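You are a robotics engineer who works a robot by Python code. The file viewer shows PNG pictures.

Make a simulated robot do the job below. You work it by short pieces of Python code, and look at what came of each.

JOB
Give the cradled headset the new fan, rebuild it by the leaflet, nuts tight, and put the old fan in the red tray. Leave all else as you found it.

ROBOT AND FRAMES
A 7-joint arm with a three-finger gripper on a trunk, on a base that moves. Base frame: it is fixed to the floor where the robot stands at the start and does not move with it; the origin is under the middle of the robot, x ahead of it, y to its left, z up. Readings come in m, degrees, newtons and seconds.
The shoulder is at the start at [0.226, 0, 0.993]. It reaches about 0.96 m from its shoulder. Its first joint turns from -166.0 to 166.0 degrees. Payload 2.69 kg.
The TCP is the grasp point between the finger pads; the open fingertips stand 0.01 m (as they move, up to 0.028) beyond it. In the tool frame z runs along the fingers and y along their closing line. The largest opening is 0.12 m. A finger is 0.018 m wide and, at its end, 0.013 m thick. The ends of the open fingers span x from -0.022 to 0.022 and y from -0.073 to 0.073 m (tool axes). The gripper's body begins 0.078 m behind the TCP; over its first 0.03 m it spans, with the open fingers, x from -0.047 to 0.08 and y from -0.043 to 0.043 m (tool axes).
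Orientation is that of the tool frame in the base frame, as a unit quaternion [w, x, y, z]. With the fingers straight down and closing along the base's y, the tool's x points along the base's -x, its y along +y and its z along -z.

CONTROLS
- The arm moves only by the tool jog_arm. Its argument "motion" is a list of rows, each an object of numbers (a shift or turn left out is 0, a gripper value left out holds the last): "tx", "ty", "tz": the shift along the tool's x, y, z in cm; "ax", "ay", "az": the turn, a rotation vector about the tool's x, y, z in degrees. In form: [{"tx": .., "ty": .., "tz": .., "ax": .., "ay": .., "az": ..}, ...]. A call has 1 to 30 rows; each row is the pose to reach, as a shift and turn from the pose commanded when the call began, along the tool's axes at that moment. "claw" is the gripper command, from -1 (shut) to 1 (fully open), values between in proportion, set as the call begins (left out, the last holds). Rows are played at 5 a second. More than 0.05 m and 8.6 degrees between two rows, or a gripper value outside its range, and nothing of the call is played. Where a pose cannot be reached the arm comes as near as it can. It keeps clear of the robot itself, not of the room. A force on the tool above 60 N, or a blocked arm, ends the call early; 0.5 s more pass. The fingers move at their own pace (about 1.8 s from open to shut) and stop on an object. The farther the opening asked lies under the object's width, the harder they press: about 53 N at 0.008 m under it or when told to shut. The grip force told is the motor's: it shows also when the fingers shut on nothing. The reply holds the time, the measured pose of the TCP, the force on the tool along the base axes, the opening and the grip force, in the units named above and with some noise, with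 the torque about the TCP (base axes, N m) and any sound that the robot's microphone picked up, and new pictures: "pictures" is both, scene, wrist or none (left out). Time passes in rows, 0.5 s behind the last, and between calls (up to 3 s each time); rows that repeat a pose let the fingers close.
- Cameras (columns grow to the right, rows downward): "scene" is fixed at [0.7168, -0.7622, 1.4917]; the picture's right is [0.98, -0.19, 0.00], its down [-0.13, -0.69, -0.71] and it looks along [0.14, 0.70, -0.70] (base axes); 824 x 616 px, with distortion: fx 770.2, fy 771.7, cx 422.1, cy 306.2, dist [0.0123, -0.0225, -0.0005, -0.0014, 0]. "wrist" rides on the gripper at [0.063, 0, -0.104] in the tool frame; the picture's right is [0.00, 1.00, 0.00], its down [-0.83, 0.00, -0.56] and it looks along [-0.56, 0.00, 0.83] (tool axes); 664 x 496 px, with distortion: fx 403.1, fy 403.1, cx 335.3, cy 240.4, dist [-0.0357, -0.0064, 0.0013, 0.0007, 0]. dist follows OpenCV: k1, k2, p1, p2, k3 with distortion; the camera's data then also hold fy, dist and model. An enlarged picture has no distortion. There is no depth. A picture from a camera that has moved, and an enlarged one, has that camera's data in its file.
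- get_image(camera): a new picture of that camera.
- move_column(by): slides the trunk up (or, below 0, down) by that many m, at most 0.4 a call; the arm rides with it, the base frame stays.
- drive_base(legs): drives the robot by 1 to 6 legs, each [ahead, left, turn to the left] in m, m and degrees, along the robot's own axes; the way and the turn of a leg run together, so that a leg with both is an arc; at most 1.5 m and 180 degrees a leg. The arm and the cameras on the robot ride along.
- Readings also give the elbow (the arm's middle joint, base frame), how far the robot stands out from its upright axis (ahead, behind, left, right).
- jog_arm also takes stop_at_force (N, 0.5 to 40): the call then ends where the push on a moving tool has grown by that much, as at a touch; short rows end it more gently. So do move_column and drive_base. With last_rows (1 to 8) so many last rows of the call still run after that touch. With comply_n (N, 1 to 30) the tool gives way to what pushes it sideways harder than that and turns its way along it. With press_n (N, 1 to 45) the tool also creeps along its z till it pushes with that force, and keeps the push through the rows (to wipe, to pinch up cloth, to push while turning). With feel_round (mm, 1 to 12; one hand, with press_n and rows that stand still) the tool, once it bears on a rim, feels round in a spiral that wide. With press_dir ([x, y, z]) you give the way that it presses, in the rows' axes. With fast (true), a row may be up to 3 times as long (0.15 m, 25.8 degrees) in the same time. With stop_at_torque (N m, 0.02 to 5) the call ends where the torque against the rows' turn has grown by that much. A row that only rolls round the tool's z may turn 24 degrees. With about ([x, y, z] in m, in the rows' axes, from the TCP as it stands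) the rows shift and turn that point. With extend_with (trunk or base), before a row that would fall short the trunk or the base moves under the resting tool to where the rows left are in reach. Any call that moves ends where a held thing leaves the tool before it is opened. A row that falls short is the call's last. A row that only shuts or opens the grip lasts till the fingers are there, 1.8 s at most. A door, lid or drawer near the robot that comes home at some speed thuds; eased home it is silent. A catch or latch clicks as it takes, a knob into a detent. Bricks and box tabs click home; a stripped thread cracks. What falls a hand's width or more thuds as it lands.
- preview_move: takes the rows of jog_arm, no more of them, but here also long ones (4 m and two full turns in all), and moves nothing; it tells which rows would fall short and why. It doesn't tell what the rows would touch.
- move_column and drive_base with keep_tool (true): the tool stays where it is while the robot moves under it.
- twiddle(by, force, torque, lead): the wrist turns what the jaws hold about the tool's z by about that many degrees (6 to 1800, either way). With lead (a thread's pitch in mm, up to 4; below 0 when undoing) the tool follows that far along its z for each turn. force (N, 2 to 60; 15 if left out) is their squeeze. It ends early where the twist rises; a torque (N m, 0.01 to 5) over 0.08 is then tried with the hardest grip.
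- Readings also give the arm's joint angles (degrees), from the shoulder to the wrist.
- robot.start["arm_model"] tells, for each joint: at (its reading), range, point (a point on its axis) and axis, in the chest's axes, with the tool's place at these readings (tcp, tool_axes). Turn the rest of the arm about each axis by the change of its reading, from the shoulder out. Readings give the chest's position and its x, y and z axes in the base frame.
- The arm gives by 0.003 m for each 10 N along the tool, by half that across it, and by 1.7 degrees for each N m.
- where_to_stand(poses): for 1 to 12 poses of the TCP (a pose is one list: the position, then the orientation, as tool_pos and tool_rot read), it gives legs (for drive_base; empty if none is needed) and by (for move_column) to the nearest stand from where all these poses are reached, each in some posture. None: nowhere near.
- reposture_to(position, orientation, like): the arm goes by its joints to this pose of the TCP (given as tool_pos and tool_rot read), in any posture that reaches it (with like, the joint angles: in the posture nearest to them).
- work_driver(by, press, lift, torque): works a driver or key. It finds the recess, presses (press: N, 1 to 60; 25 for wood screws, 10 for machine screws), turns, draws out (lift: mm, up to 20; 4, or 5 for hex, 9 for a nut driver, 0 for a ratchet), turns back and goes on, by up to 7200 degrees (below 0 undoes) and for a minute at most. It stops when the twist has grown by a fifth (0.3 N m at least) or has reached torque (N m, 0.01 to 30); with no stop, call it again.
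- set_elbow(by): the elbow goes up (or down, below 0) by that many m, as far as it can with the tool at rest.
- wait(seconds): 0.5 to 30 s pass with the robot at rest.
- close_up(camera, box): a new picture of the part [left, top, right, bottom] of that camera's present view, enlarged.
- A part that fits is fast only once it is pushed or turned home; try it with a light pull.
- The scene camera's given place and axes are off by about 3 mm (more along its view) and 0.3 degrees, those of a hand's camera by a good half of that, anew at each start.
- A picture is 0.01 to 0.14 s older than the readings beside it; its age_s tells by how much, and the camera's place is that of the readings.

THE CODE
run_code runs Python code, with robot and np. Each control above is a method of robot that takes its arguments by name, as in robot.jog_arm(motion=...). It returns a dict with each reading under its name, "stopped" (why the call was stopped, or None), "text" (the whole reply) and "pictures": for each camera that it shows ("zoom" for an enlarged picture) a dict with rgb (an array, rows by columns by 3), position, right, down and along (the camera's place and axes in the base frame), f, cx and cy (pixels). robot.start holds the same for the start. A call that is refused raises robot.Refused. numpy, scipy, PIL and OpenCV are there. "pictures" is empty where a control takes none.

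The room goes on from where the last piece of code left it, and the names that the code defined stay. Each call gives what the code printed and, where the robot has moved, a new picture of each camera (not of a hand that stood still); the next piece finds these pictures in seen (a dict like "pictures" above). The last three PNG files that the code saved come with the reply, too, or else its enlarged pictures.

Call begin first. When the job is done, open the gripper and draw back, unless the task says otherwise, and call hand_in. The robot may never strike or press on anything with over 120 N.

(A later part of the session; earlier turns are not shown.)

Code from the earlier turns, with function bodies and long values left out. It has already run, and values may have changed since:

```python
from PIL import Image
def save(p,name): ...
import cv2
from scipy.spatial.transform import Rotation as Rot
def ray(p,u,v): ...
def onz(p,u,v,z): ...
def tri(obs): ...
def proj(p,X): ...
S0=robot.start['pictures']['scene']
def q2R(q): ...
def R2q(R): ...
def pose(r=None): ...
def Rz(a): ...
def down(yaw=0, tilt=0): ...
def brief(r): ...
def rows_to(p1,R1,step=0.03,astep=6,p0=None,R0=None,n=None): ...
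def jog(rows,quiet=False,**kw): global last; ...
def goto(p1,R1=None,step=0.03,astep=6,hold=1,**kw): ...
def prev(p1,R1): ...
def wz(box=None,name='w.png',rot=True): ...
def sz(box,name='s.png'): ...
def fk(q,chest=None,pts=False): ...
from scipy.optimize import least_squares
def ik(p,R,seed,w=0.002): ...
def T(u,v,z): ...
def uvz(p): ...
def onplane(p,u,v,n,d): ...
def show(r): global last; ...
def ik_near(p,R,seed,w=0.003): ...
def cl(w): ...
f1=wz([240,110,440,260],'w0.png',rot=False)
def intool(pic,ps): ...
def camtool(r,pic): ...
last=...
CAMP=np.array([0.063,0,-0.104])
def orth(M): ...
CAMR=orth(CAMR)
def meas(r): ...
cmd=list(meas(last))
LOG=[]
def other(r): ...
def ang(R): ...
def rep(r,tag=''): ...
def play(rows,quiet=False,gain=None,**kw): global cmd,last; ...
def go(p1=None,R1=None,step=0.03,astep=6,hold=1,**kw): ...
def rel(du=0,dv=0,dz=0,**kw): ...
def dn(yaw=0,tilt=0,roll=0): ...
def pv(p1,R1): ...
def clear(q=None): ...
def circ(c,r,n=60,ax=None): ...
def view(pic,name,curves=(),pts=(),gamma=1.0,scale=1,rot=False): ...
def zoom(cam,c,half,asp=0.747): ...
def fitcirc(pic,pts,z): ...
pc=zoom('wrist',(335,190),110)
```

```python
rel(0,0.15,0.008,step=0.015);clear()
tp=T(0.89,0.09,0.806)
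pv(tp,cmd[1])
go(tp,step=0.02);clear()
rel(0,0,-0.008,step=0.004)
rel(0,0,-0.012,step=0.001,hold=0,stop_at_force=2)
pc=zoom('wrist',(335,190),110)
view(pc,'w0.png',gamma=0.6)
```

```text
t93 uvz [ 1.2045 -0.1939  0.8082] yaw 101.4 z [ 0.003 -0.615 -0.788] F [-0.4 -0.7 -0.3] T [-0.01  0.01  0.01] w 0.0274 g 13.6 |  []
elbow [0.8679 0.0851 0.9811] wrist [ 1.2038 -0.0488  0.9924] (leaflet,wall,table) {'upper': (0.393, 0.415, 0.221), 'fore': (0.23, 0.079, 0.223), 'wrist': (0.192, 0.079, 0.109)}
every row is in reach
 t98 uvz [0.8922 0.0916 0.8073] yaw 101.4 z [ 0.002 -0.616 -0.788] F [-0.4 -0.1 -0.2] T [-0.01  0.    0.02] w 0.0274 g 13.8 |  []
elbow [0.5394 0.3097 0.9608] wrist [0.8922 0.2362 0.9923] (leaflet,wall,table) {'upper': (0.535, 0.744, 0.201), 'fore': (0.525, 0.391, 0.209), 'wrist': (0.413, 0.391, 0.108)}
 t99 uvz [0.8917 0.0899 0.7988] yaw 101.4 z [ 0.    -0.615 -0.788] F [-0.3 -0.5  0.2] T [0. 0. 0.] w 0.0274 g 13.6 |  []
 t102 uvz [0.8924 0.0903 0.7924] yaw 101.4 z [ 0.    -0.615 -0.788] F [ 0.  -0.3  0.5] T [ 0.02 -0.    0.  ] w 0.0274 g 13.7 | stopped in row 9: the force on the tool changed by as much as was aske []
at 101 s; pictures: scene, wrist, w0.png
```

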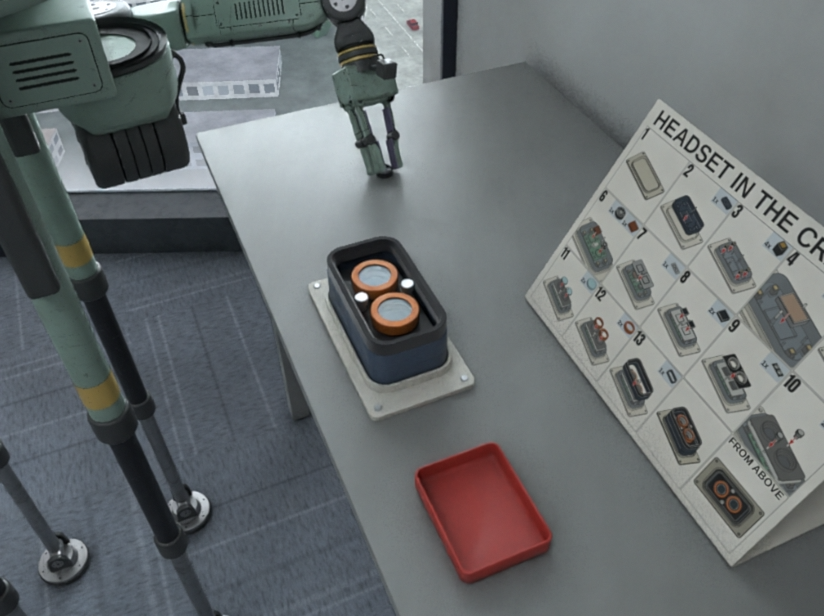

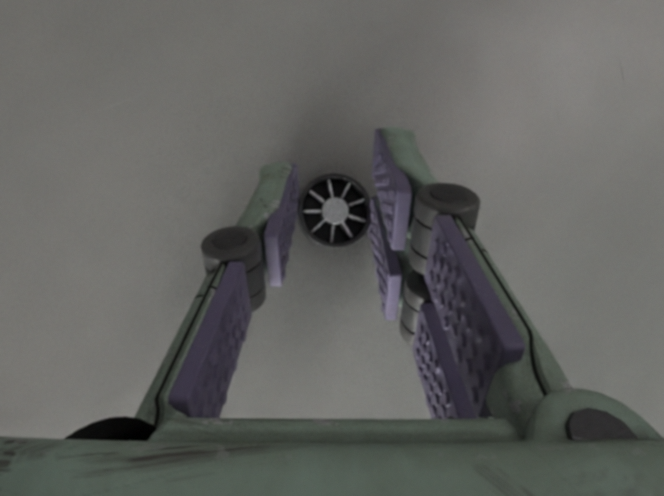

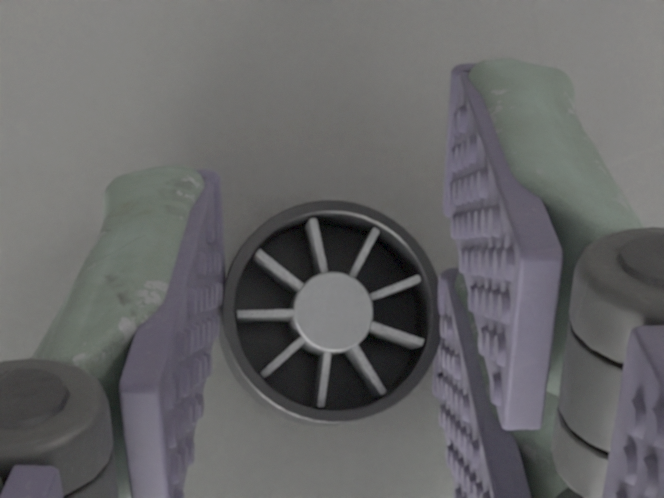

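```python
play([{}]*3,claw=cl(0.04))
rel(0,0,0.03,step=0.01)
go(T(0.98,0.0,0.95),dn(90,0),claw=1)
r=robot.drive_base(legs=[[-0.245,-0.07,0]]);show(r);cmd=list(meas(r))
print(uvz(list(last['robot x, y, heading'][:2])+[0]))
```

```text
t102 uvz [0.8924 0.0903 0.7924] yaw 101.4 z [ 0.    -0.615 -0.788] F [-0.3  0.3 -0.4] T [-0.04  0.02  0.  ] w 0.0396 g 0.2 |  ['mean force: [0.02, 0.05, 0.26]']
 t104 uvz [0.8917 0.089  0.823 ] yaw 101.4 z [ 0.002 -0.615 -0.789] F [ 0.1 -0.  -0.2] T [-0.   -0.01 -0.01] w 0.0396 g 0.0 |  []
 t106 uvz [ 0.9794 -0.0008  0.9528] yaw 89.9 z [ 0.002  0.    -1.   ] F [-0.5  0.2 -0.4] T [ 0.02 -0.02  0.03] w 0.12 g 0.0 |  []
t 107.6 pos [0.7315 0.0882 0.952 ] yaw 102.3 zax [ 0.0044 -0.001  -1.    ] F [0.7, -0.2, -1.0] T [0.01, -0.01, 0.0] w 0.12 g 0.0 stop None
[-64.1, 110.6, 76.7, 106.8, 66.4, 95.8, 43.8] elbow [0.4641 0.1645 1.1354] base [0.0856, -0.104, 12.6] [0.755, 0.306, 0.36, 0.306] [-0.579, 0.035]
[ 0.0613 -0.12    0.    ]
at 108 s; pictures: scene, wrist
```

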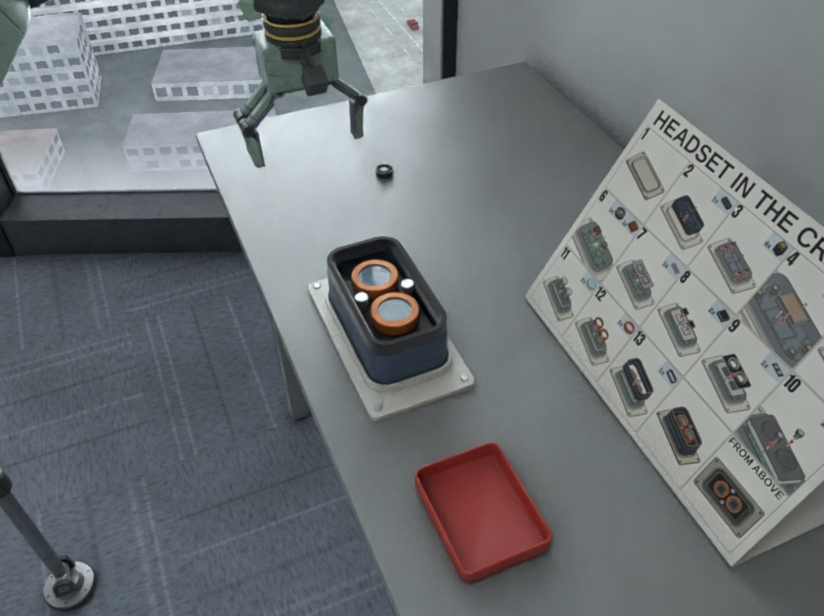

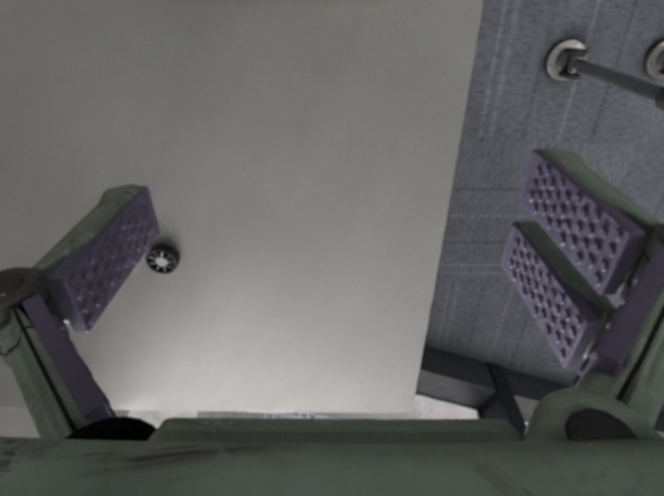

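```python
HC=T(0.77,-0.245,0.85)
def look(target,yaw,tilt=0,dist=0.2,row=200,**kw):
    R=dn(yaw,tilt)
    d=CAMR@np.array([0,(row-240.4)/403.1,1]);d/=np.linalg.norm(d)
    p=np.array(target)-R@(CAMP+d*dist)
    return go(p,R,**kw)
VIEWS=[]
def snap(tag,half=None,c=None):
    pic=robot.get_image(camera='wrist')['pictures']['wrist'] if half is None else zoom('wrist',c,half)
    v=dict(tag=tag,pic=pic,cmd=(cmd[0].copy(),cmd[1].copy()),meas=meas(last),q=np.array(last['joint angles']),fk=fk(last['joint angles']))
    VIEWS.append(v);return v
look(HC,90,0,0.22,hold=3)
v=snap('a',230,HC);view(v['pic'],'w0.png',gamma=0.7)
look(HC,90,25,0.24,hold=3)
v=snap('b',230,HC);view(v['pic'],'w1.png',gamma=0.7)
look(HC,0,0,0.22,hold=3)
v=snap('c',230,HC);view(v['pic'],'w2.png',gamma=0.7)
print(last['joint angles'])
```

```text
t110 uvz [ 0.7689 -0.2836  0.9395] yaw 90.0 z [-0.001  0.001 -1.   ] F [-0.2  0.1 -0.9] T [0.03 0.   0.02] w 0.12 g 0.0 |  ['mean force: [0.4, -0.38, -0.05]']
 t112 uvz [ 0.77   -0.2433  0.969 ] yaw 90.0 z [ 0.001 -0.424 -0.906] F [-0.1  0.6 -0.2] T [-0.01  0.    0.01] w 0.12 g 0.0 |  ['mean force: [-0.1, 0.17, 0.16]']
 t116 uvz [ 0.7283 -0.246   0.9389] yaw 0.1 z [-0.001  0.001 -1.   ] F [-0.2 -0.9 -0.3] T [0. 0. 0.] w 0.12 g 0.0 |  ['mean force: [-0.11, 0.08, 0.14]']
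[-39.5, 105.4, 75.5, 105.5, 71.0, 99.4, 110.5]
at 116 s; pictures: scene, wrist, w0.png, w1.png, w2.png
```

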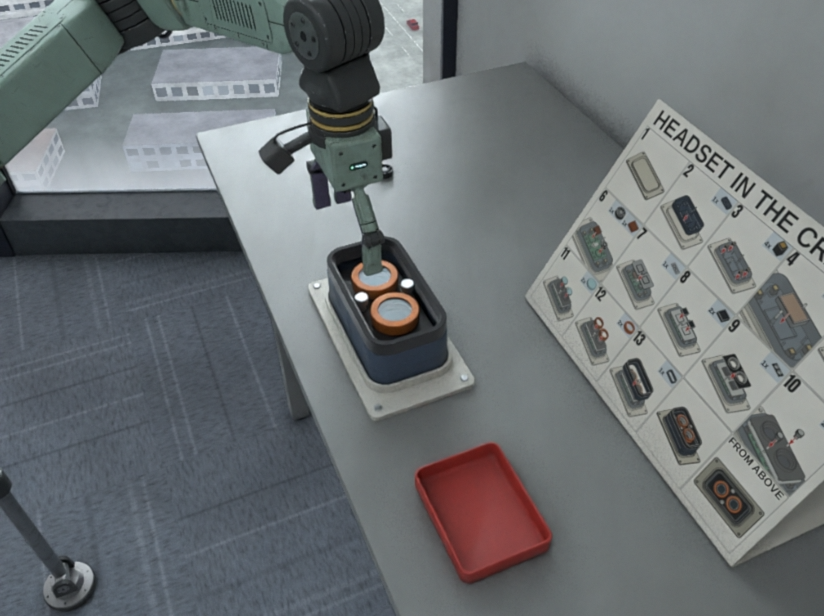

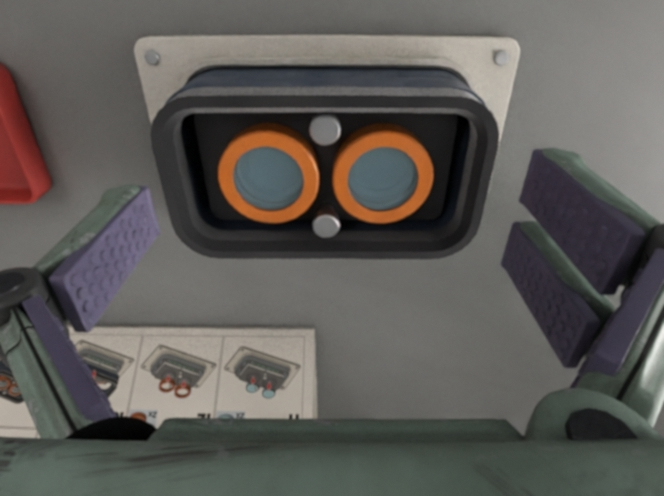

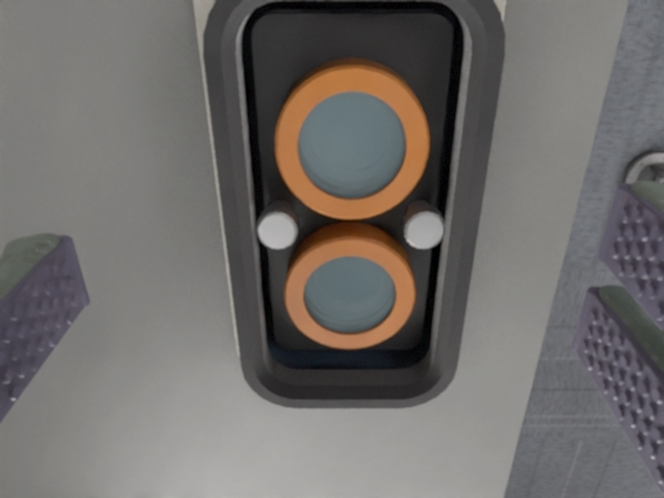

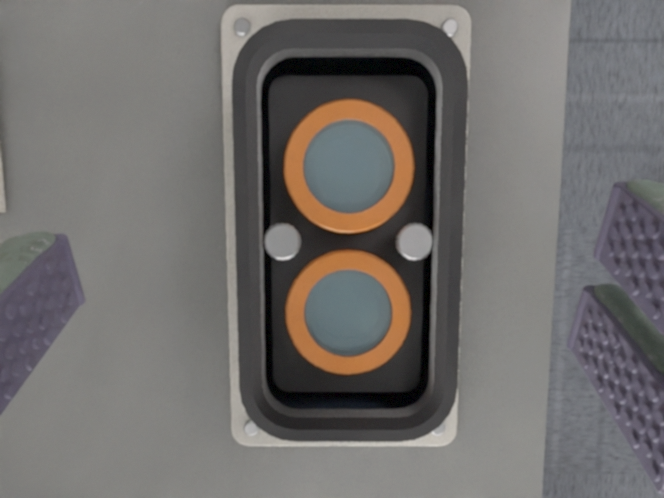

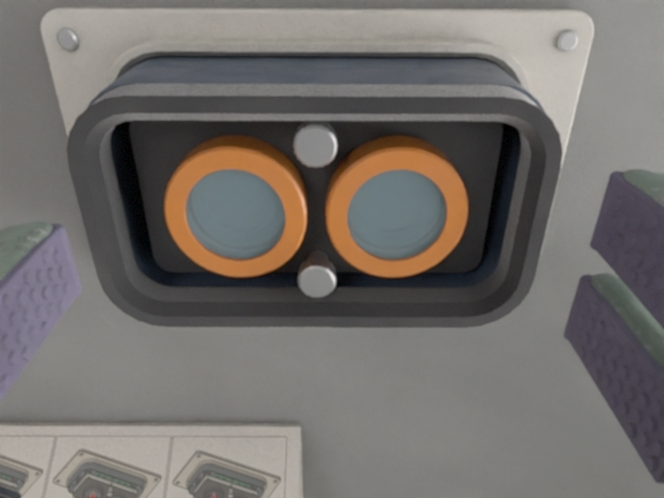

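```python
HC=T(0.77,-0.24,0.85)
for yaw,tilt,dist,row in [(0,15,0.2,170),(45,0,0.2,200),(90,0,0.19,180),(90,-10,0.26,240),(135,10,0.2,200),(180,0,0.2,200),(180,20,0.26,220),(225,0,0.2,200),(270,0,0.2,200),(270,15,0.22,200)]:
    R=dn(yaw,tilt);d=CAMR@np.array([0,(row-240.4)/403.1,1]);d/=np.linalg.norm(d)
    p=HC-R@(CAMP+d*dist)
    if p[2]<0.905: print('skip',yaw,p);continue
    r=look(HC,yaw,tilt,dist,row,hold=3,astep=8)
    if r['stopped'] or 'out of reach' in r['text']: break
    v=snap(f'{yaw}_{tilt}',190,HC)
print(last['joint angles'])
ims=[np.asarray(Image.fromarray(v['pic']['rgb']).resize((332,249))) for v in VIEWS]
while len(ims)%4: ims.append(ims[0]*0)
Image.fromarray(np.vstack([np.hstack(ims[i:i+4]) for i in range(0,len(ims),4)])).save('w0.png')
```

```text
t117 uvz [ 0.773  -0.2407  0.9306] yaw 0.2 z [-0.263 -0.003 -0.965] F [ 0.2 -0.2 -0.3] T [ 0.01 -0.01  0.02] w 0.12 g 0.1 |  ['mean force: [0.68, 0.06, 0.11]']
 t118 uvz [ 0.7473 -0.2625  0.9227] yaw 44.9 z [-0.001 -0.001 -1.   ] F [ 0.3  0.1 -0.2] T [-0.01  0.    0.  ] w 0.12 g 0.1 |  ['mean force: [0.19, -0.36, -0.09]']
 t121 uvz [ 0.7701 -0.258   0.9184] yaw 90.1 z [-0.002  0.005 -1.   ] F [ 0.6  0.1 -0.6] T [-0.04 -0.05 -0.01] w 0.12 g 0.1 |  ['mean force: [0.12, 0.02, 0.26]']
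 t122 uvz [ 0.7696 -0.3387  0.9481] yaw 90.0 z [ 0.     0.172 -0.985] F [ 0.1 -0.3  0.8] T [-0.    0.04  0.  ] w 0.12 g 0.0 |  ['mean force: [0.09, -0.26, 0.13]']
 t124 uvz [ 0.7825 -0.252   0.9269] yaw 134.9 z [ 0.121 -0.127 -0.984] F [-0.7 -0.4  0.3] T [-0.01 -0.01 -0.04] w 0.12 g 0.0 |  ['mean force: [-0.19, -0.08, 0.09]']
 t126 uvz [ 0.8018 -0.239   0.9214] yaw -179.9 z [ 0.004 -0.    -1.   ] F [ 0.2 -0.8  0.2] T [0.01 0.03 0.03] w 0.12 g 0.1 |  ['mean force: [0.16, 0.11, -0.04]']
 t128 uvz [ 0.7951 -0.2399  0.9865] yaw -179.9 z [ 0.344  0.001 -0.939] F [-0.9  0.5 -0.1] T [-0.    0.03  0.04] w 0.12 g 0.0 |  ['mean force: [0.18, 0.1, 0.06]']
 t130 uvz [ 0.793  -0.2176  0.9229] yaw -134.8 z [-0.    -0.001 -1.   ] F [ 0.1 -0.2  0.6] T [ 0.02 -0.    0.02] w 0.12 g 0.1 |  ['mean force: [0.38, 0.08, 0.06]']
 t132 uvz [ 0.7703 -0.2087  0.9215] yaw -90.1 z [-0.002  0.006 -1.   ] F [ 0.5 -0.5  0.5] T [-0.02  0.02 -0.03] w 0.12 g 0.0 |  ['mean force: [-0.12, 0.02, 0.35]']
 t133 uvz [ 0.769  -0.2247  0.9474] yaw -90.1 z [ 0.001  0.258 -0.966] F [-0.1 -0.7  0.1] T [0.01 0.02 0.01] w 0.12 g 0.1 |  ['mean force: [0.0, 0.19, 0.0]']
[-32.0, 118.8, 90.6, 94.7, 68.4, 100.3, -151.2]
at 133 s; pictures: scene, wrist, w0.png
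```

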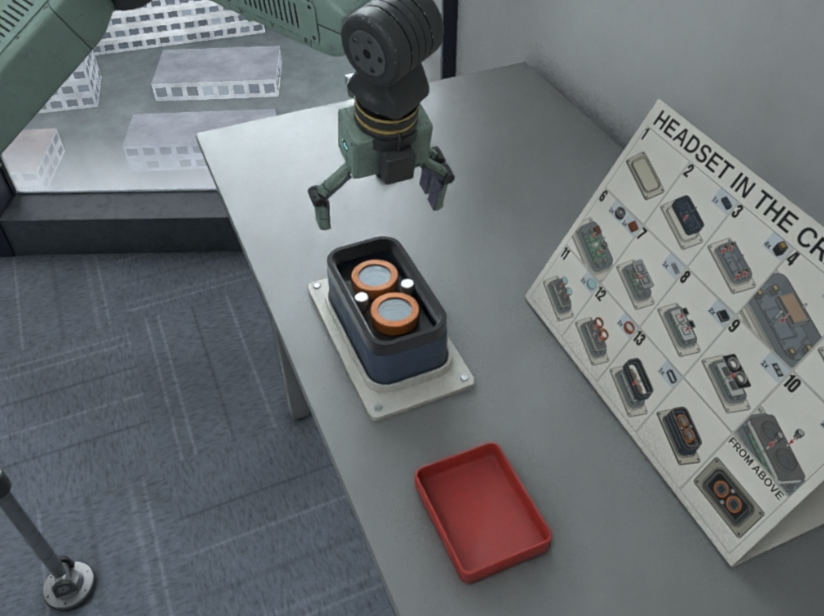

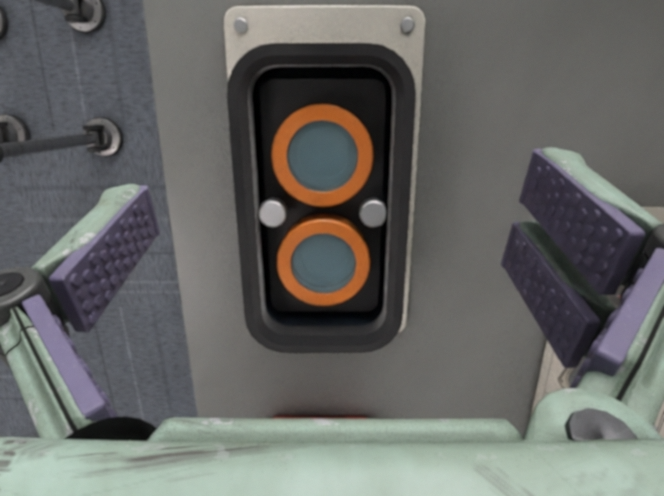

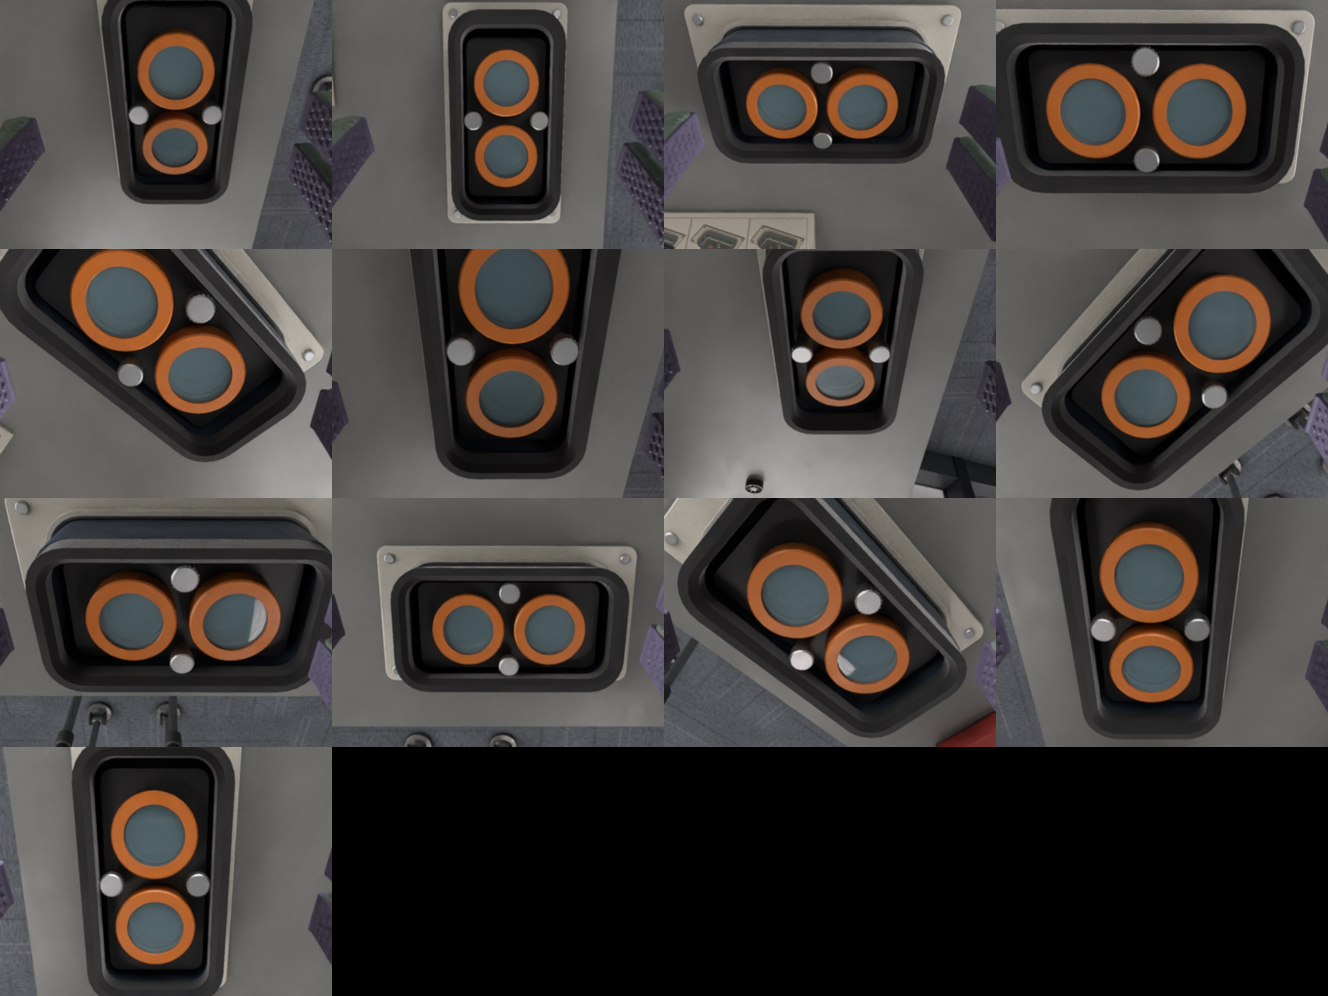

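```python
from scipy import ndimage as ndi
def lens_contours(pic):
    a=np.asarray(pic['rgb']).astype(float)
    s=ndi.gaussian_filter((a[...,0]-a[...,2])/(a[...,0]+a[...,2]+10),1.0)
    m=s>0.2
    holes=ndi.binary_fill_holes(m)&~m
    lab,n=ndi.label(holes);out=[]
    for i in range(1,n+1):
        mm=lab==i
        if mm.sum()<2000: continue
        cs,_=cv2.findContours(mm.astype(np.uint8),cv2.RETR_EXTERNAL,cv2.CHAIN_APPROX_NONE)
        c=cs[0][:,0].astype(float);cc=c.mean(0);c=c+0.5*(c-cc)/np.linalg.norm(c-cc,axis=1)[:,None]
        out.append(c[::max(1,len(c)//40)])
    return out
def rays_cam(pic,c):
    if pic.get('dist') is not None:
        K=np.array([[pic['f'],0,pic['cx']],[0,pic.get('fy',pic['f']),pic['cy']],[0,0,1.]])
        xy=cv2.undistortPoints(np.array(c,float)[:,None],K,np.array(pic['dist'],float))[:,0]
    else: xy=(np.array(c,float)-[pic['cx'],pic['cy']])/pic['f']
    return np.c_[xy,np.ones(len(xy))]
def vpose(v):
    p=(v['cmd'][0]+v['meas'][0])/2;R=orth(v['cmd'][1]+v['meas'][1]);return p,R
OBS=[]
for i,v in enumerate(VIEWS):
    for c in lens_contours(v['pic']):
        X=uvz(onz(v['pic'],*c.mean(0),0.85));k=int(X[1]>-0.24)
        OBS.append((i,k,rays_cam(v['pic'],c)))
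print(len(OBS))
nv=len(VIEWS)
def unpack(x):
    cp=CAMP+x[:3]/1000;cR=CAMR@Rot.from_rotvec(x[3:6],degrees=True).as_matrix()
    return cp,cR,x[6:12].reshape(2,3)/1000,x[12]/1000,x[13:].reshape(nv,6)
def resid(x):
    cp,cR,C,rad,D=unpack(x);res=[]
    for i,k,rc in OBS:
        p,R=vpose(VIEWS[i]);p=p+D[i,:3]/1000;R=Rot.from_rotvec(D[i,3:],degrees=True).as_matrix()@R
        o=p+R@cp;d=rc@(R@cR).T
        P=o+d*((C[k,2]-o[2])/d[:,2])[:,None]
        res.append((np.linalg.norm(P[:,:2]-C[k,:2],axis=1)-rad)*1000/0.5)
    res.append((D[:,:3]/0.4).ravel());res.append((D[:,3:]/0.1).ravel());res.append(x[:3]/3);res.append(x[3:6]/0.25)
    return np.concatenate(res)
x0=np.r_[np.zeros(6),T(0.77,-0.27,0.85)*1000,T(0.77,-0.21,0.85)*1000,19,np.zeros(nv*6)]
s=least_squares(resid,x0)
cp,cR,C,rad,D=unpack(s.x);print(s.x[:6],uvz(C[0]),uvz(C[1]),rad,np.sqrt(np.mean(s.fun**2)))
print(D.round(2))
cov=np.linalg.inv(s.jac.T@s.jac);print(np.sqrt(np.diag(cov))[:13])
ft=dict(f1);ft['position']=cp;ft['right'],ft['down'],ft['along']=cR.T
for n,uv,y in [('s+',(186,182),-0.014),('s-',(192,328),-0.014),('p1+',(454,64),.014),('p1-',(446,224),.014),('p2+',(439,290),.014),('p2-',(432,422),.014)]:
    print(n,onplane(ft,*uv,np.array([0,0,1.]),0.028))
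print(np.array([l[0] for l in LOG]).mean(0),np.array([l[0] for l in LOG]).std(0),np.array([l[1] for l in LOG]).std(0))
```

```text
25
[-92.4202   0.9551 179.5452  -3.4887  -1.3158  -0.4667] [ 0.7713 -0.2483  0.8394] [ 0.7715 -0.2375  0.8428] 0.004150194574974372 3.1375211216555337
[[ 0.09  1.7  -3.65 -0.02 -0.05 -0.02]
 [ 1.34  1.94  0.4   0.3  -0.18 -0.02]
 [-1.12  1.26  1.26  0.1   0.03  0.05]
 [-7.81 -3.9  -0.67 -0.41  0.76 -0.03]
 [ 1.18 -3.31  1.67 -0.3  -0.13 -0.12]
 [ 1.71 -3.08 -1.77 -0.3  -0.15 -0.03]
 [-0.6  11.16  3.64  1.5   0.11 -0.18]
 [ 2.48 -1.62  1.16 -0.19 -0.23  0.02]
 [ 2.27 -1.42  0.44 -0.16 -0.2   0.1 ]
 [-4.35 -2.   -6.42 -0.13  0.53  0.06]
 [ 0.17 -1.27 -1.09 -0.07 -0.03  0.03]
 [ 2.77 -1.32 -1.09 -0.06 -0.23  0.08]
 [ 1.88  1.85  6.12  0.06 -0.26  0.05]]
[0.209  0.1584 0.8046 0.1991 0.2041 0.2467 0.1444 0.151  0.7675 0.149
 0.1425 0.784  0.0335]
s+ [-0.0056  0.0073  0.028 ]
s- [0.0012 0.0074 0.028 ]
p1+ [-0.0105 -0.003   0.028 ]
p1- [-0.0038 -0.0031  0.028 ]
p2+ [-0.0008 -0.0029  0.028 ]
p2- [ 0.0061 -0.003   0.028 ]
[ 0.0002  0.0003 -0.0002] [0.001  0.001  0.0011] [0.1098 0.1136 0.1161]
at 133 s; pictures: none, as the robot has not moved
```

```python
def resid(x):
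    cp,cR,C,rad,D=unpack(x);res=[]
    for i,k,rc in OBS:
        p,R=vpose(VIEWS[i]);p=p+D[i,:3]/1000;R=Rot.from_rotvec(D[i,3:],degrees=True).as_matrix()@R
        o=p+R@cp;d=rc@(R@cR).T
        P=o+d*((C[k,2]-o[2])/d[:,2])[:,None]
        res.append((np.linalg.norm(P[:,:2]-C[k,:2],axis=1)-rad)*1000/0.5*0.2/np.linalg.norm(C[k]-o))
    res.append((D[:,:3]/0.5).ravel());res.append((D[:,3:]/0.1).ravel());res.append(x[:3]/3);res.append(x[3:6]/0.25)
    return np.concatenate(res)
for i,k,rc in OBS:
    p,R=vpose(VIEWS[i]);o=p+R@CAMP;d=rc@(R@CAMR).T;P=o+d*((0.84-o[2])/d[:,2])[:,None]
    print(i,k,uvz(P.mean(0)),np.linalg.norm(P-P.mean(0),axis=1).mean().round(4))
```

```text
0 0 [ 0.7641 -0.2838  0.84  ] 0.0193
0 1 [ 0.764  -0.2206  0.84  ] 0.0192
1 0 [ 0.7633 -0.2819  0.84  ] 0.0194
1 1 [ 0.7632 -0.2185  0.84  ] 0.0194
2 0 [ 0.7611 -0.2825  0.84  ] 0.0191
2 1 [ 0.7609 -0.2194  0.84  ] 0.0191
3 0 [ 0.7641 -0.2811  0.84  ] 0.0193
3 1 [ 0.7638 -0.2181  0.84  ] 0.0193
4 0 [ 0.7616 -0.2832  0.84  ] 0.0193
4 1 [ 0.7612 -0.2202  0.84  ] 0.0192
5 1 [ 0.7625 -0.2206  0.84  ] 0.0191
6 0 [ 0.7634 -0.2868  0.84  ] 0.0192
6 1 [ 0.7633 -0.2232  0.84  ] 0.0192
7 0 [ 0.7643 -0.2827  0.84  ] 0.0192
7 1 [ 0.7639 -0.2196  0.84  ] 0.0192
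8 1 [ 0.7648 -0.2189  0.84  ] 0.0191
8 0 [ 0.7651 -0.2819  0.84  ] 0.0191
9 1 [ 0.763  -0.2181  0.84  ] 0.0195
9 0 [ 0.7629 -0.2819  0.84  ] 0.0194
10 1 [ 0.7642 -0.2167  0.84  ] 0.0193
10 0 [ 0.7646 -0.2794  0.84  ] 0.0191
11 1 [ 0.7627 -0.2167  0.84  ] 0.0192
11 0 [ 0.763 -0.28   0.84 ] 0.019
12 1 [ 0.7624 -0.2181  0.84  ] 0.0194
12 0 [ 0.7627 -0.2814  0.84  ] 0.0193
at 133 s; pictures: none, as the robot has not moved
```

```python
x0=np.r_[np.zeros(6),T(0.763,-0.282,0.843)*1000,T(0.763,-0.219,0.843)*1000,19,np.zeros(nv*6)]
s=least_squares(resid,x0)
cp,cR,C,rad,D=unpack(s.x);print(s.x[:6],uvz(C[0]),uvz(C[1]),rad,np.sqrt(np.mean(s.fun**2)))
print(D.round(2))
cov=np.linalg.inv(s.jac.T@s.jac);print(np.sqrt(np.diag(cov))[:13])
ft=dict(f1);ft['position']=cp;ft['right'],ft['down'],ft['along']=cR.T
for n,uv,y in [('s+',(186,182),-0.014),('s-',(192,328),-0.014),('p1+',(454,64),.014),('p1-',(446,224),.014),('p2+',(439,290),.014),('p2-',(432,422),.014)]:
    print(n,onplane(ft,*uv,np.array([0,0,1.]),0.028))
```

```text
[ 3.8127 -0.2355 -1.3361 -0.3256  0.0984 -0.0522] [ 0.7629 -0.2836  0.8336] [ 0.7626 -0.2177  0.8337] 0.02006774674284518 0.27911257875857054
[[-0.71 -0.37 -0.31 -0.03  0.05  0.01]
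 [-0.04  0.28 -0.13  0.03  0.    0.03]
 [-0.4   0.25  0.55  0.02 -0.01  0.01]
 [-0.3  -0.69  0.17 -0.06  0.02 -0.  ]
 [ 0.28  0.09 -0.    0.02 -0.02  0.  ]
 [ 0.48  0.18  0.12  0.03 -0.02 -0.01]
 [-0.02 -0.07 -0.2  -0.02 -0.    0.  ]
 [-0.29  0.28  0.28  0.02  0.03 -0.03]
 [ 0.11  0.39  0.24  0.01  0.02 -0.01]
 [ 0.35  0.11 -0.27  0.01 -0.05  0.  ]
 [ 0.14 -0.34  0.03 -0.05 -0.    0.05]
 [ 0.12  0.02 -0.17  0.   -0.   -0.02]
 [ 0.27 -0.14 -0.31 -0.01 -0.02 -0.  ]]
[0.8798 0.5982 1.6482 0.1211 0.1509 0.208  0.2265 0.3416 0.9191 0.2088
 0.2353 0.927  0.147 ]
s+ [ 0.009  -0.0138  0.028 ]
s- [-0.009 -0.014  0.028]
p1+ [0.0221 0.0142 0.028 ]
p1- [0.0043 0.0144 0.028 ]
p2+ [-0.0039  0.0141  0.028 ]
p2- [-0.0218  0.0143  0.028 ]
at 133 s; pictures: none, as the robot has not moved
```

```python
CP,CR=cp.copy(),cR.copy()
def fixpic(pic,p,R):
    q=dict(pic);q['position']=p+R@CP;q['right'],q['down'],q['along']=(R@CR).T;return q
for i,v in enumerate(VIEWS):
    p,R=vpose(v);p=p+D[i,:3]/1000;R=Rot.from_rotvec(D[i,3:],degrees=True).as_matrix()@R
    v['P']=fixpic(v['pic'],p,R)
A_,B_,C_=VIEWS[0]['P'],VIEWS[1]['P'],VIEWS[2]['P']
def pt(tag,obs):
    X,e=tri(obs);print(tag,uvz(X),e);return X
pt('nut far',[(A_,277,230),(B_,282,242),(C_,317,281)])
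pt('nut near',[(A_,423,230),(B_,414,242),(C_,316,145)])
pt('screw near right',[(B_,450,27),(C_,67,39)])
for n,uv in dict(fr=(242,27),nr=(450,27),fl=(251,428)).items(): print(n,uvz(onz(B_,*uv,0.768)))
for n,uv in dict(nr=(67,39),nl=(567,40)).items(): print(n,uvz(onz(C_,*uv,0.768)))
view(VIEWS[8]['P'],'w0.png',gamma=0.6,scale=1.5)
view(VIEWS[9]['P'],'w1.png',gamma=0.6,scale=1.5)
view(VIEWS[6]['P'],'w2.png',gamma=0.6,scale=1.5)
```

```text
nut far [ 0.7926 -0.2502  0.8358] [0.18, 0.09, 0.15]
nut near [ 0.7329 -0.2503  0.8347] [0.18, 0.14, 0.12]
screw near right [ 0.7073 -0.3625  0.7696] [0.09, 0.09]
fr [ 0.8188 -0.3623  0.768 ]
nr [ 0.7071 -0.3629  0.768 ]
fl [ 0.818  -0.1367  0.768 ]
nr [ 0.7076 -0.3633  0.768 ]
nl [ 0.7064 -0.1383  0.768 ]
at 133 s; pictures: w0.png, w1.png, w2.png
```

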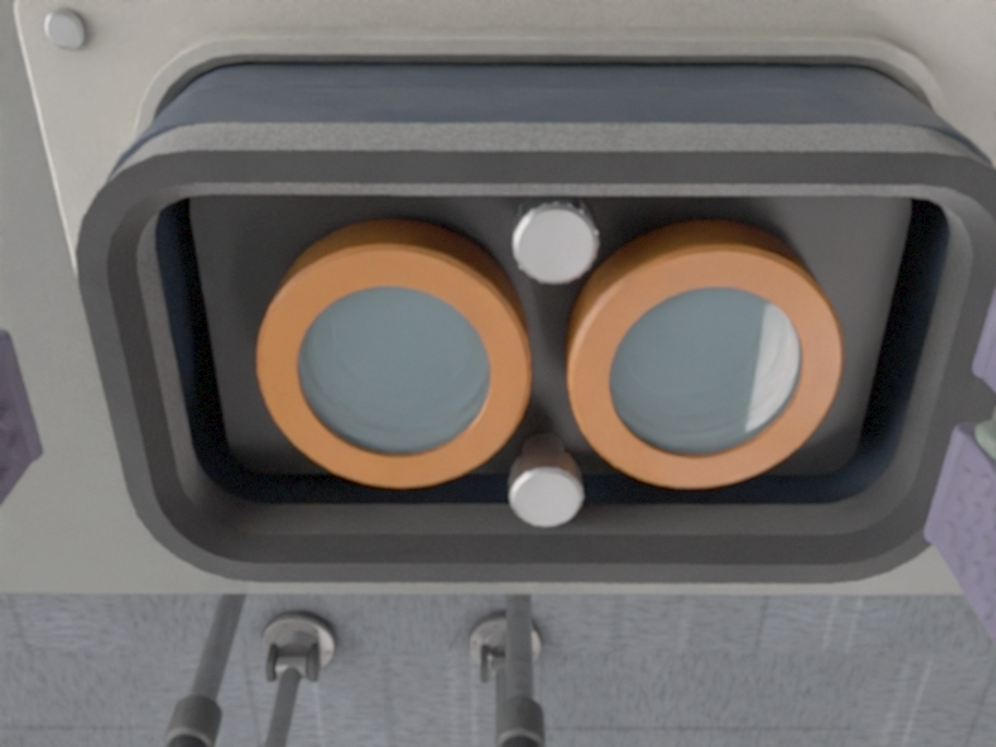

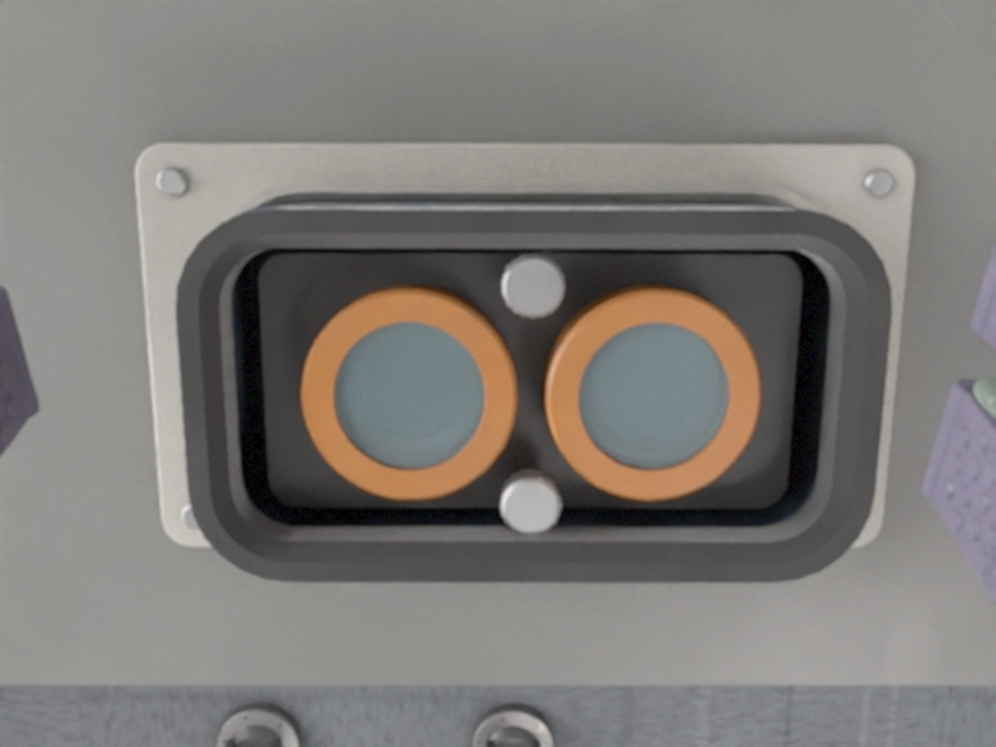

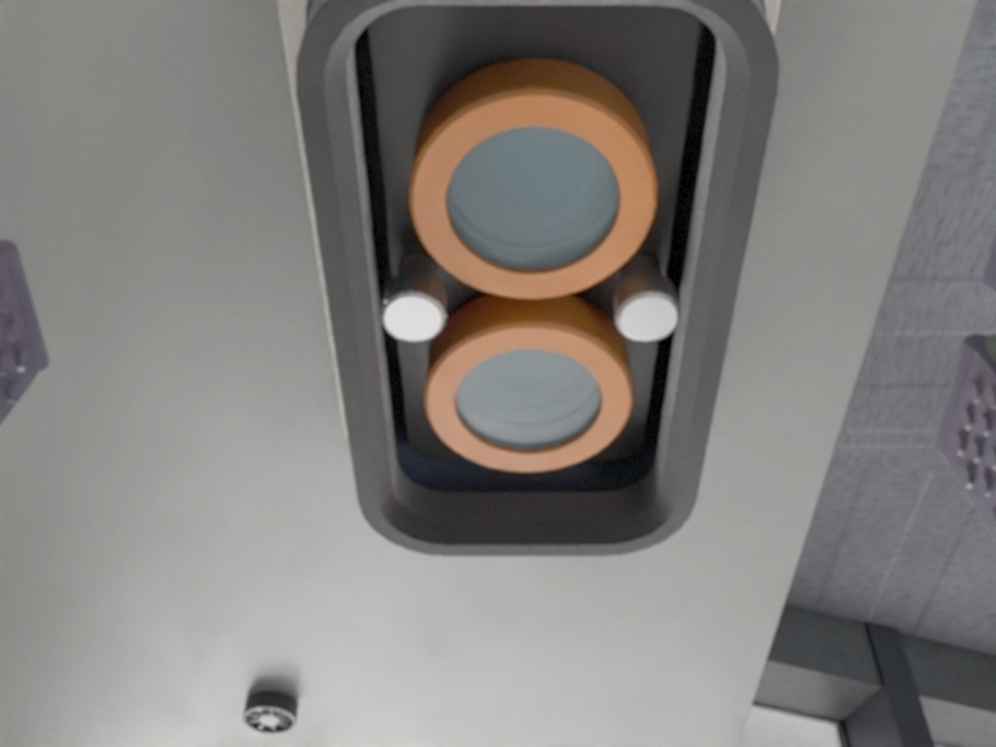

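```python
O=(C[0]+C[1])/2;O[2]=0
FANNEW=T(0.890,0.081,0.769)
TY=12.65
U=np.array([np.cos(np.radians(TY)),np.sin(np.radians(TY)),0]);V=np.array([-U[1],U[0],0])
def H(a,b,z): return O+T(a,b,z)
def h(p): return uvz(np.array(p)-O)
def rep(r,tag=''):
    p,R=meas(r)
    print(tag,'t%.0f'%r['time'],'h',(h(p)*1000).round(1),'cmd',(h(cmd[0])*1000).round(1),'yaw %.1f'%((ang(R)+80)%360-80),'z',uvz(R[:,2]).round(3),'F',uvz(r['contact_force']).round(1),'T',uvz(r['wrist_torque']).round(2),'w',r['width'],'g',r['grip_force'],'|',(r['stopped'] or '')[:70],other(r))
def rrect(c,ha,hb,r,yaw=0):
    pts=[]
    for k,(sa,sb) in enumerate([(1,1),(-1,1),(-1,-1),(1,-1)]):
        for t in np.radians(np.linspace(0,90,8)+90*k):
            pts.append([sa*(ha-r)+r*np.cos(t),sb*(hb-r)+r*np.sin(t),0])
    pts.append(pts[0]);pts=np.array(pts)@Rz(TY+yaw).T
    return np.array(c)+pts
print(h(FANNEW))
# lines along b: intersect in (a,z)
def line_b(obs):
    A=[];b=[]
    for p,u,v in obs:
        o,r=ray(p,u,v);o=h(o);r=uvz(r);n=np.array([r[2],-r[0]]);n/=np.linalg.norm(n);A.append(n);b.append(n@o[[0,2]])
    A=np.array(A);b=np.array(b);x=np.linalg.lstsq(A,b,rcond=None)[0];return x*1000,(A@x-b)*1000
V8=VIEWS[8]['P'];V9=VIEWS[9]['P']
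print('near top outer',line_b([(C_,316,97),(V8,545/1.5,581/1.5),(V9,530/1.5,581/1.5),(B_,464,242)]))
print('far top outer',line_b([(C_,316,326),(V8,545/1.5,152/1.5),(V9,530/1.5,210/1.5),(B_,235,242)]))
for uv in [(545,123),(545,62)]: print(h(onplane(V8,uv[0]/1.5,uv[1]/1.5,U,O@U+0.047)))
zs=sz([295,225,485,425],'s0.png')
view(zs,'s0.png',gamma=0.6,scale=1.4)
```

```text
[0.1287 0.3311 0.769 ]
near top outer (array([-49.9034, 842.5604]), array([ 0.3225,  0.2537,  0.2087, -0.7186]))
far top outer (array([ 49.6033, 842.4006]), array([-0.1038, -0.0894, -0.036 ,  0.2078]))
[0.047  0.0015 0.8148]
[ 0.047  -0.0006  0.7617]
at 133 s; pictures: s0.png
```

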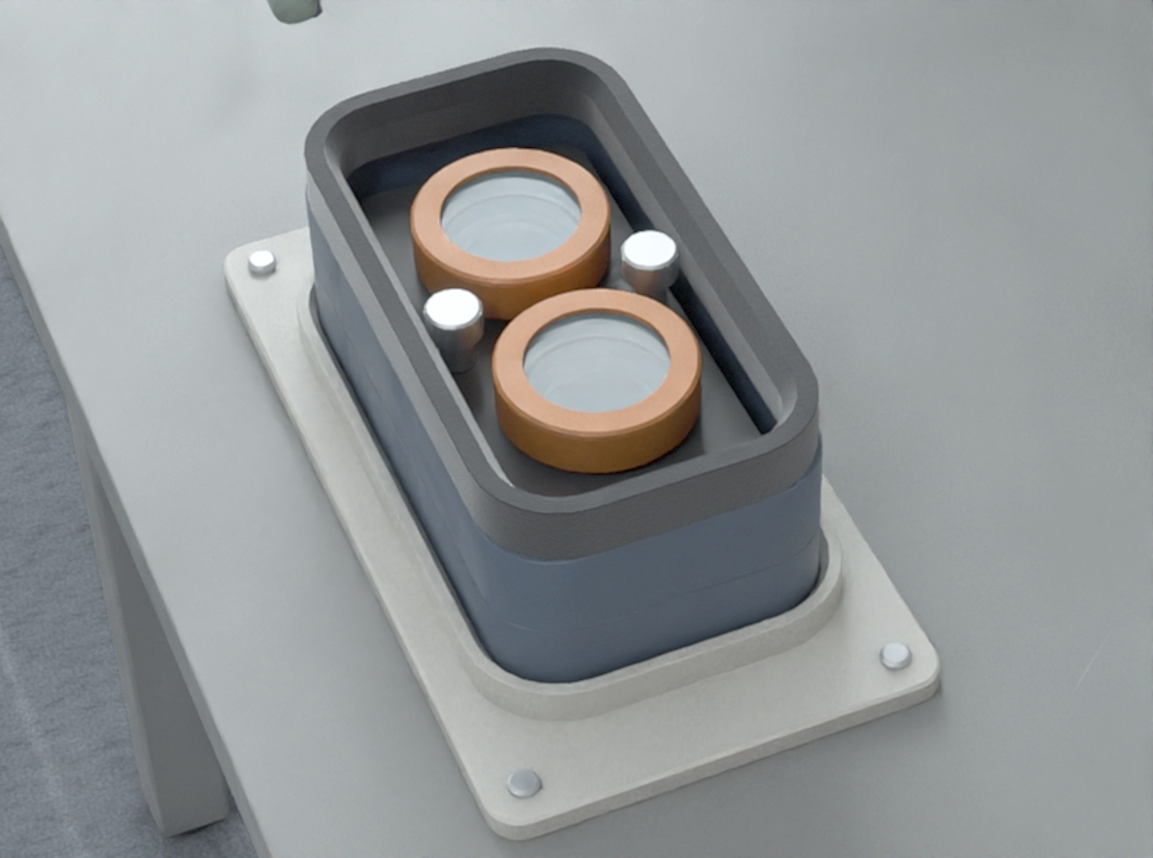

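```python
REF_S=zs
k=1.4
pts3=[H(-0.0298,0,0.8353),H(0.0298,0,0.8353),H(-0.0556,0.1118,0.7696),H(-0.0556,-0.1118,0.7696),H(0.0556,-0.1118,0.7696),H(0,0.033,0.8345),H(0,-0.033,0.8345)]
pts2=(np.array([(453,309),(649,250),(261,260),(523,781),(895,654),(511,214),(597,359)])+0.5)/k-0.5
Rs=orth(np.array([S0['right'],S0['down'],S0['along']]).T)
def fixs(pic,x=None):
    x=SX if x is None else x
    q=dict(pic);q['position']=np.array(S0['position'])+x[:3]/1000
    q['right'],q['down'],q['along']=(Rs@Rot.from_rotvec(x[3:],degrees=True).as_matrix()).T;return q
def rs(x): return np.r_[(proj(fixs(zs,x),np.array(pts3))-pts2).ravel()/0.8,x[:3]/4,x[3:]/0.3]
s=least_squares(rs,np.zeros(6));SX=s.x;print(SX,s.fun.round(1))
ZS=fixs(zs)
for n,uv in dict(top=(660,487),foam=(660,531),seam=(660,594),rim=(660,658)).items(): print(n,h(onplane(ZS,uv[0]/k,uv[1]/k,V,O@V-0.094)))
view(ZS,'s0.png',curves=[rrect(H(0,0,0.8425),0.05,0.094,0.024),rrect(H(0,0,0.79),0.05,0.094,0.024)],gamma=0.6,scale=1.4)
view(V9,'w0.png',curves=[rrect(H(0,0,0.8425),0.05,0.094,0.024),rrect(H(0,0,0.812),0.038,0.08,0.008),circ(H(0,0.033,0.8345),0.03),circ(H(0.03,0,0.835),0.009)],gamma=0.6,scale=1.5)
```

```text
[ -2.786    8.3932 -15.9792  -0.0452  -0.0285  -0.0144] [-0.1  2.4  0.8  2.8  0.6 -1.  -0.6 -1.2  0.3 -2.  -0.9 -1.8 -0.1  0.8
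 -0.7  2.1 -4.  -0.2 -0.1 -0. ]
top [-0.0069 -0.094   0.846 ]
foam [-0.0071 -0.094   0.8292]
seam [-0.0074 -0.094   0.8042]
rim [-0.0077 -0.094   0.7777]
at 133 s; pictures: s0.png, w0.png
```

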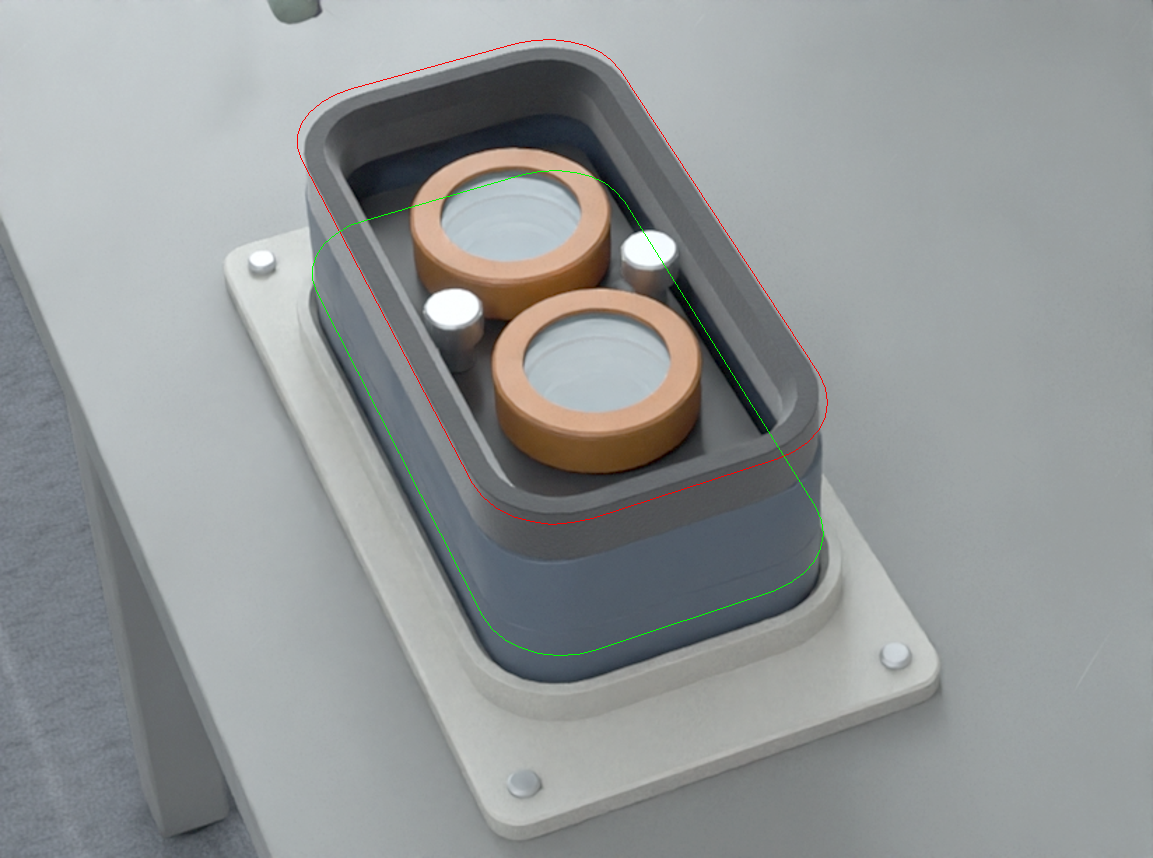

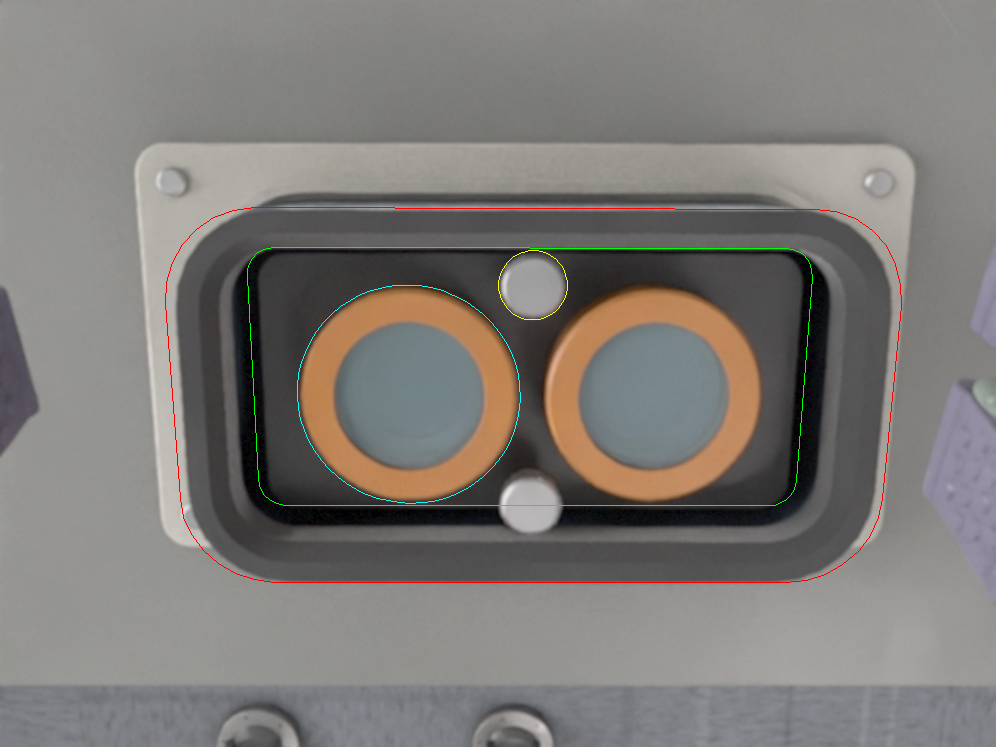

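```python
def ext(w): return 0.028-(0.0628-np.sqrt(0.0628**2-(w/2-0.016)**2))
def now():
    m=meas(last);return (cmd[0]+m[0])/2,orth(cmd[1]+m[1])
def wp(c=None,half=None):
    pic=robot.get_image(camera='wrist')['pictures']['wrist']
    p,R=now()
    if half is not None:
        if len(c)==3: c=proj(fixpic(pic,p,R),c)[0]
        pic=zoom('wrist',c,half)
    return fixpic(pic,p,R)
def sp(c,half):
    if len(c)==3: c=proj(fixs(S0),c)[0]
    return fixs(zoom('scene',c,half))
go(H(0,0,0.93),dn(180),astep=8)
go(H(0,0,0.90),dn(90),astep=8,hold=3)
go(H(0,0,0.865),dn(90),hold=3)
go(H(0,0,0.829),dn(90),step=0.005,stop_at_force=4,hold=2)
view(sp(H(0,0,0.83),95),'s0.png',gamma=0.7)
```

```text
t136 h [  1.2   1.  930. ] cmd [  0.2   0.2 930. ] yaw 179.8 z [ 0.001 -0.005 -1.   ] F [-0.3  0.2 -0.7] T [-0.01 -0.01  0.02] w 0.12 g 0.1 |  []
 t139 h [  0.2   1.2 899.6] cmd [  0.    0.2 899.9] yaw 90.0 z [-0.    -0.002 -1.   ] F [ 0.1 -0.4  0.1] T [-0.03  0.01  0.03] w 0.12 g 0.1 |  ['mean force: [0.1, 0.3, -0.22]']
 t140 h [  0.5   0.6 864.2] cmd [  0.1   0.1 864.8] yaw 90.1 z [-0.001 -0.002 -1.   ] F [-0.4  0.7 -0.3] T [-0.   -0.01  0.  ] w 0.12 g 0.0 |  ['mean force: [0.09, 0.09, -0.46]']
 t142 h [  0.2   0.4 829.8] cmd [  0.    0.1 829.2] yaw 90.1 z [-0.001 -0.003 -1.   ] F [ 0.5  0.2 -0.5] T [ 0.01  0.01 -0.01] w 0.12 g 0.0 |  ['mean force: [0.07, 0.41, 0.28]']
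at 142 s; pictures: scene, wrist, s0.png
```

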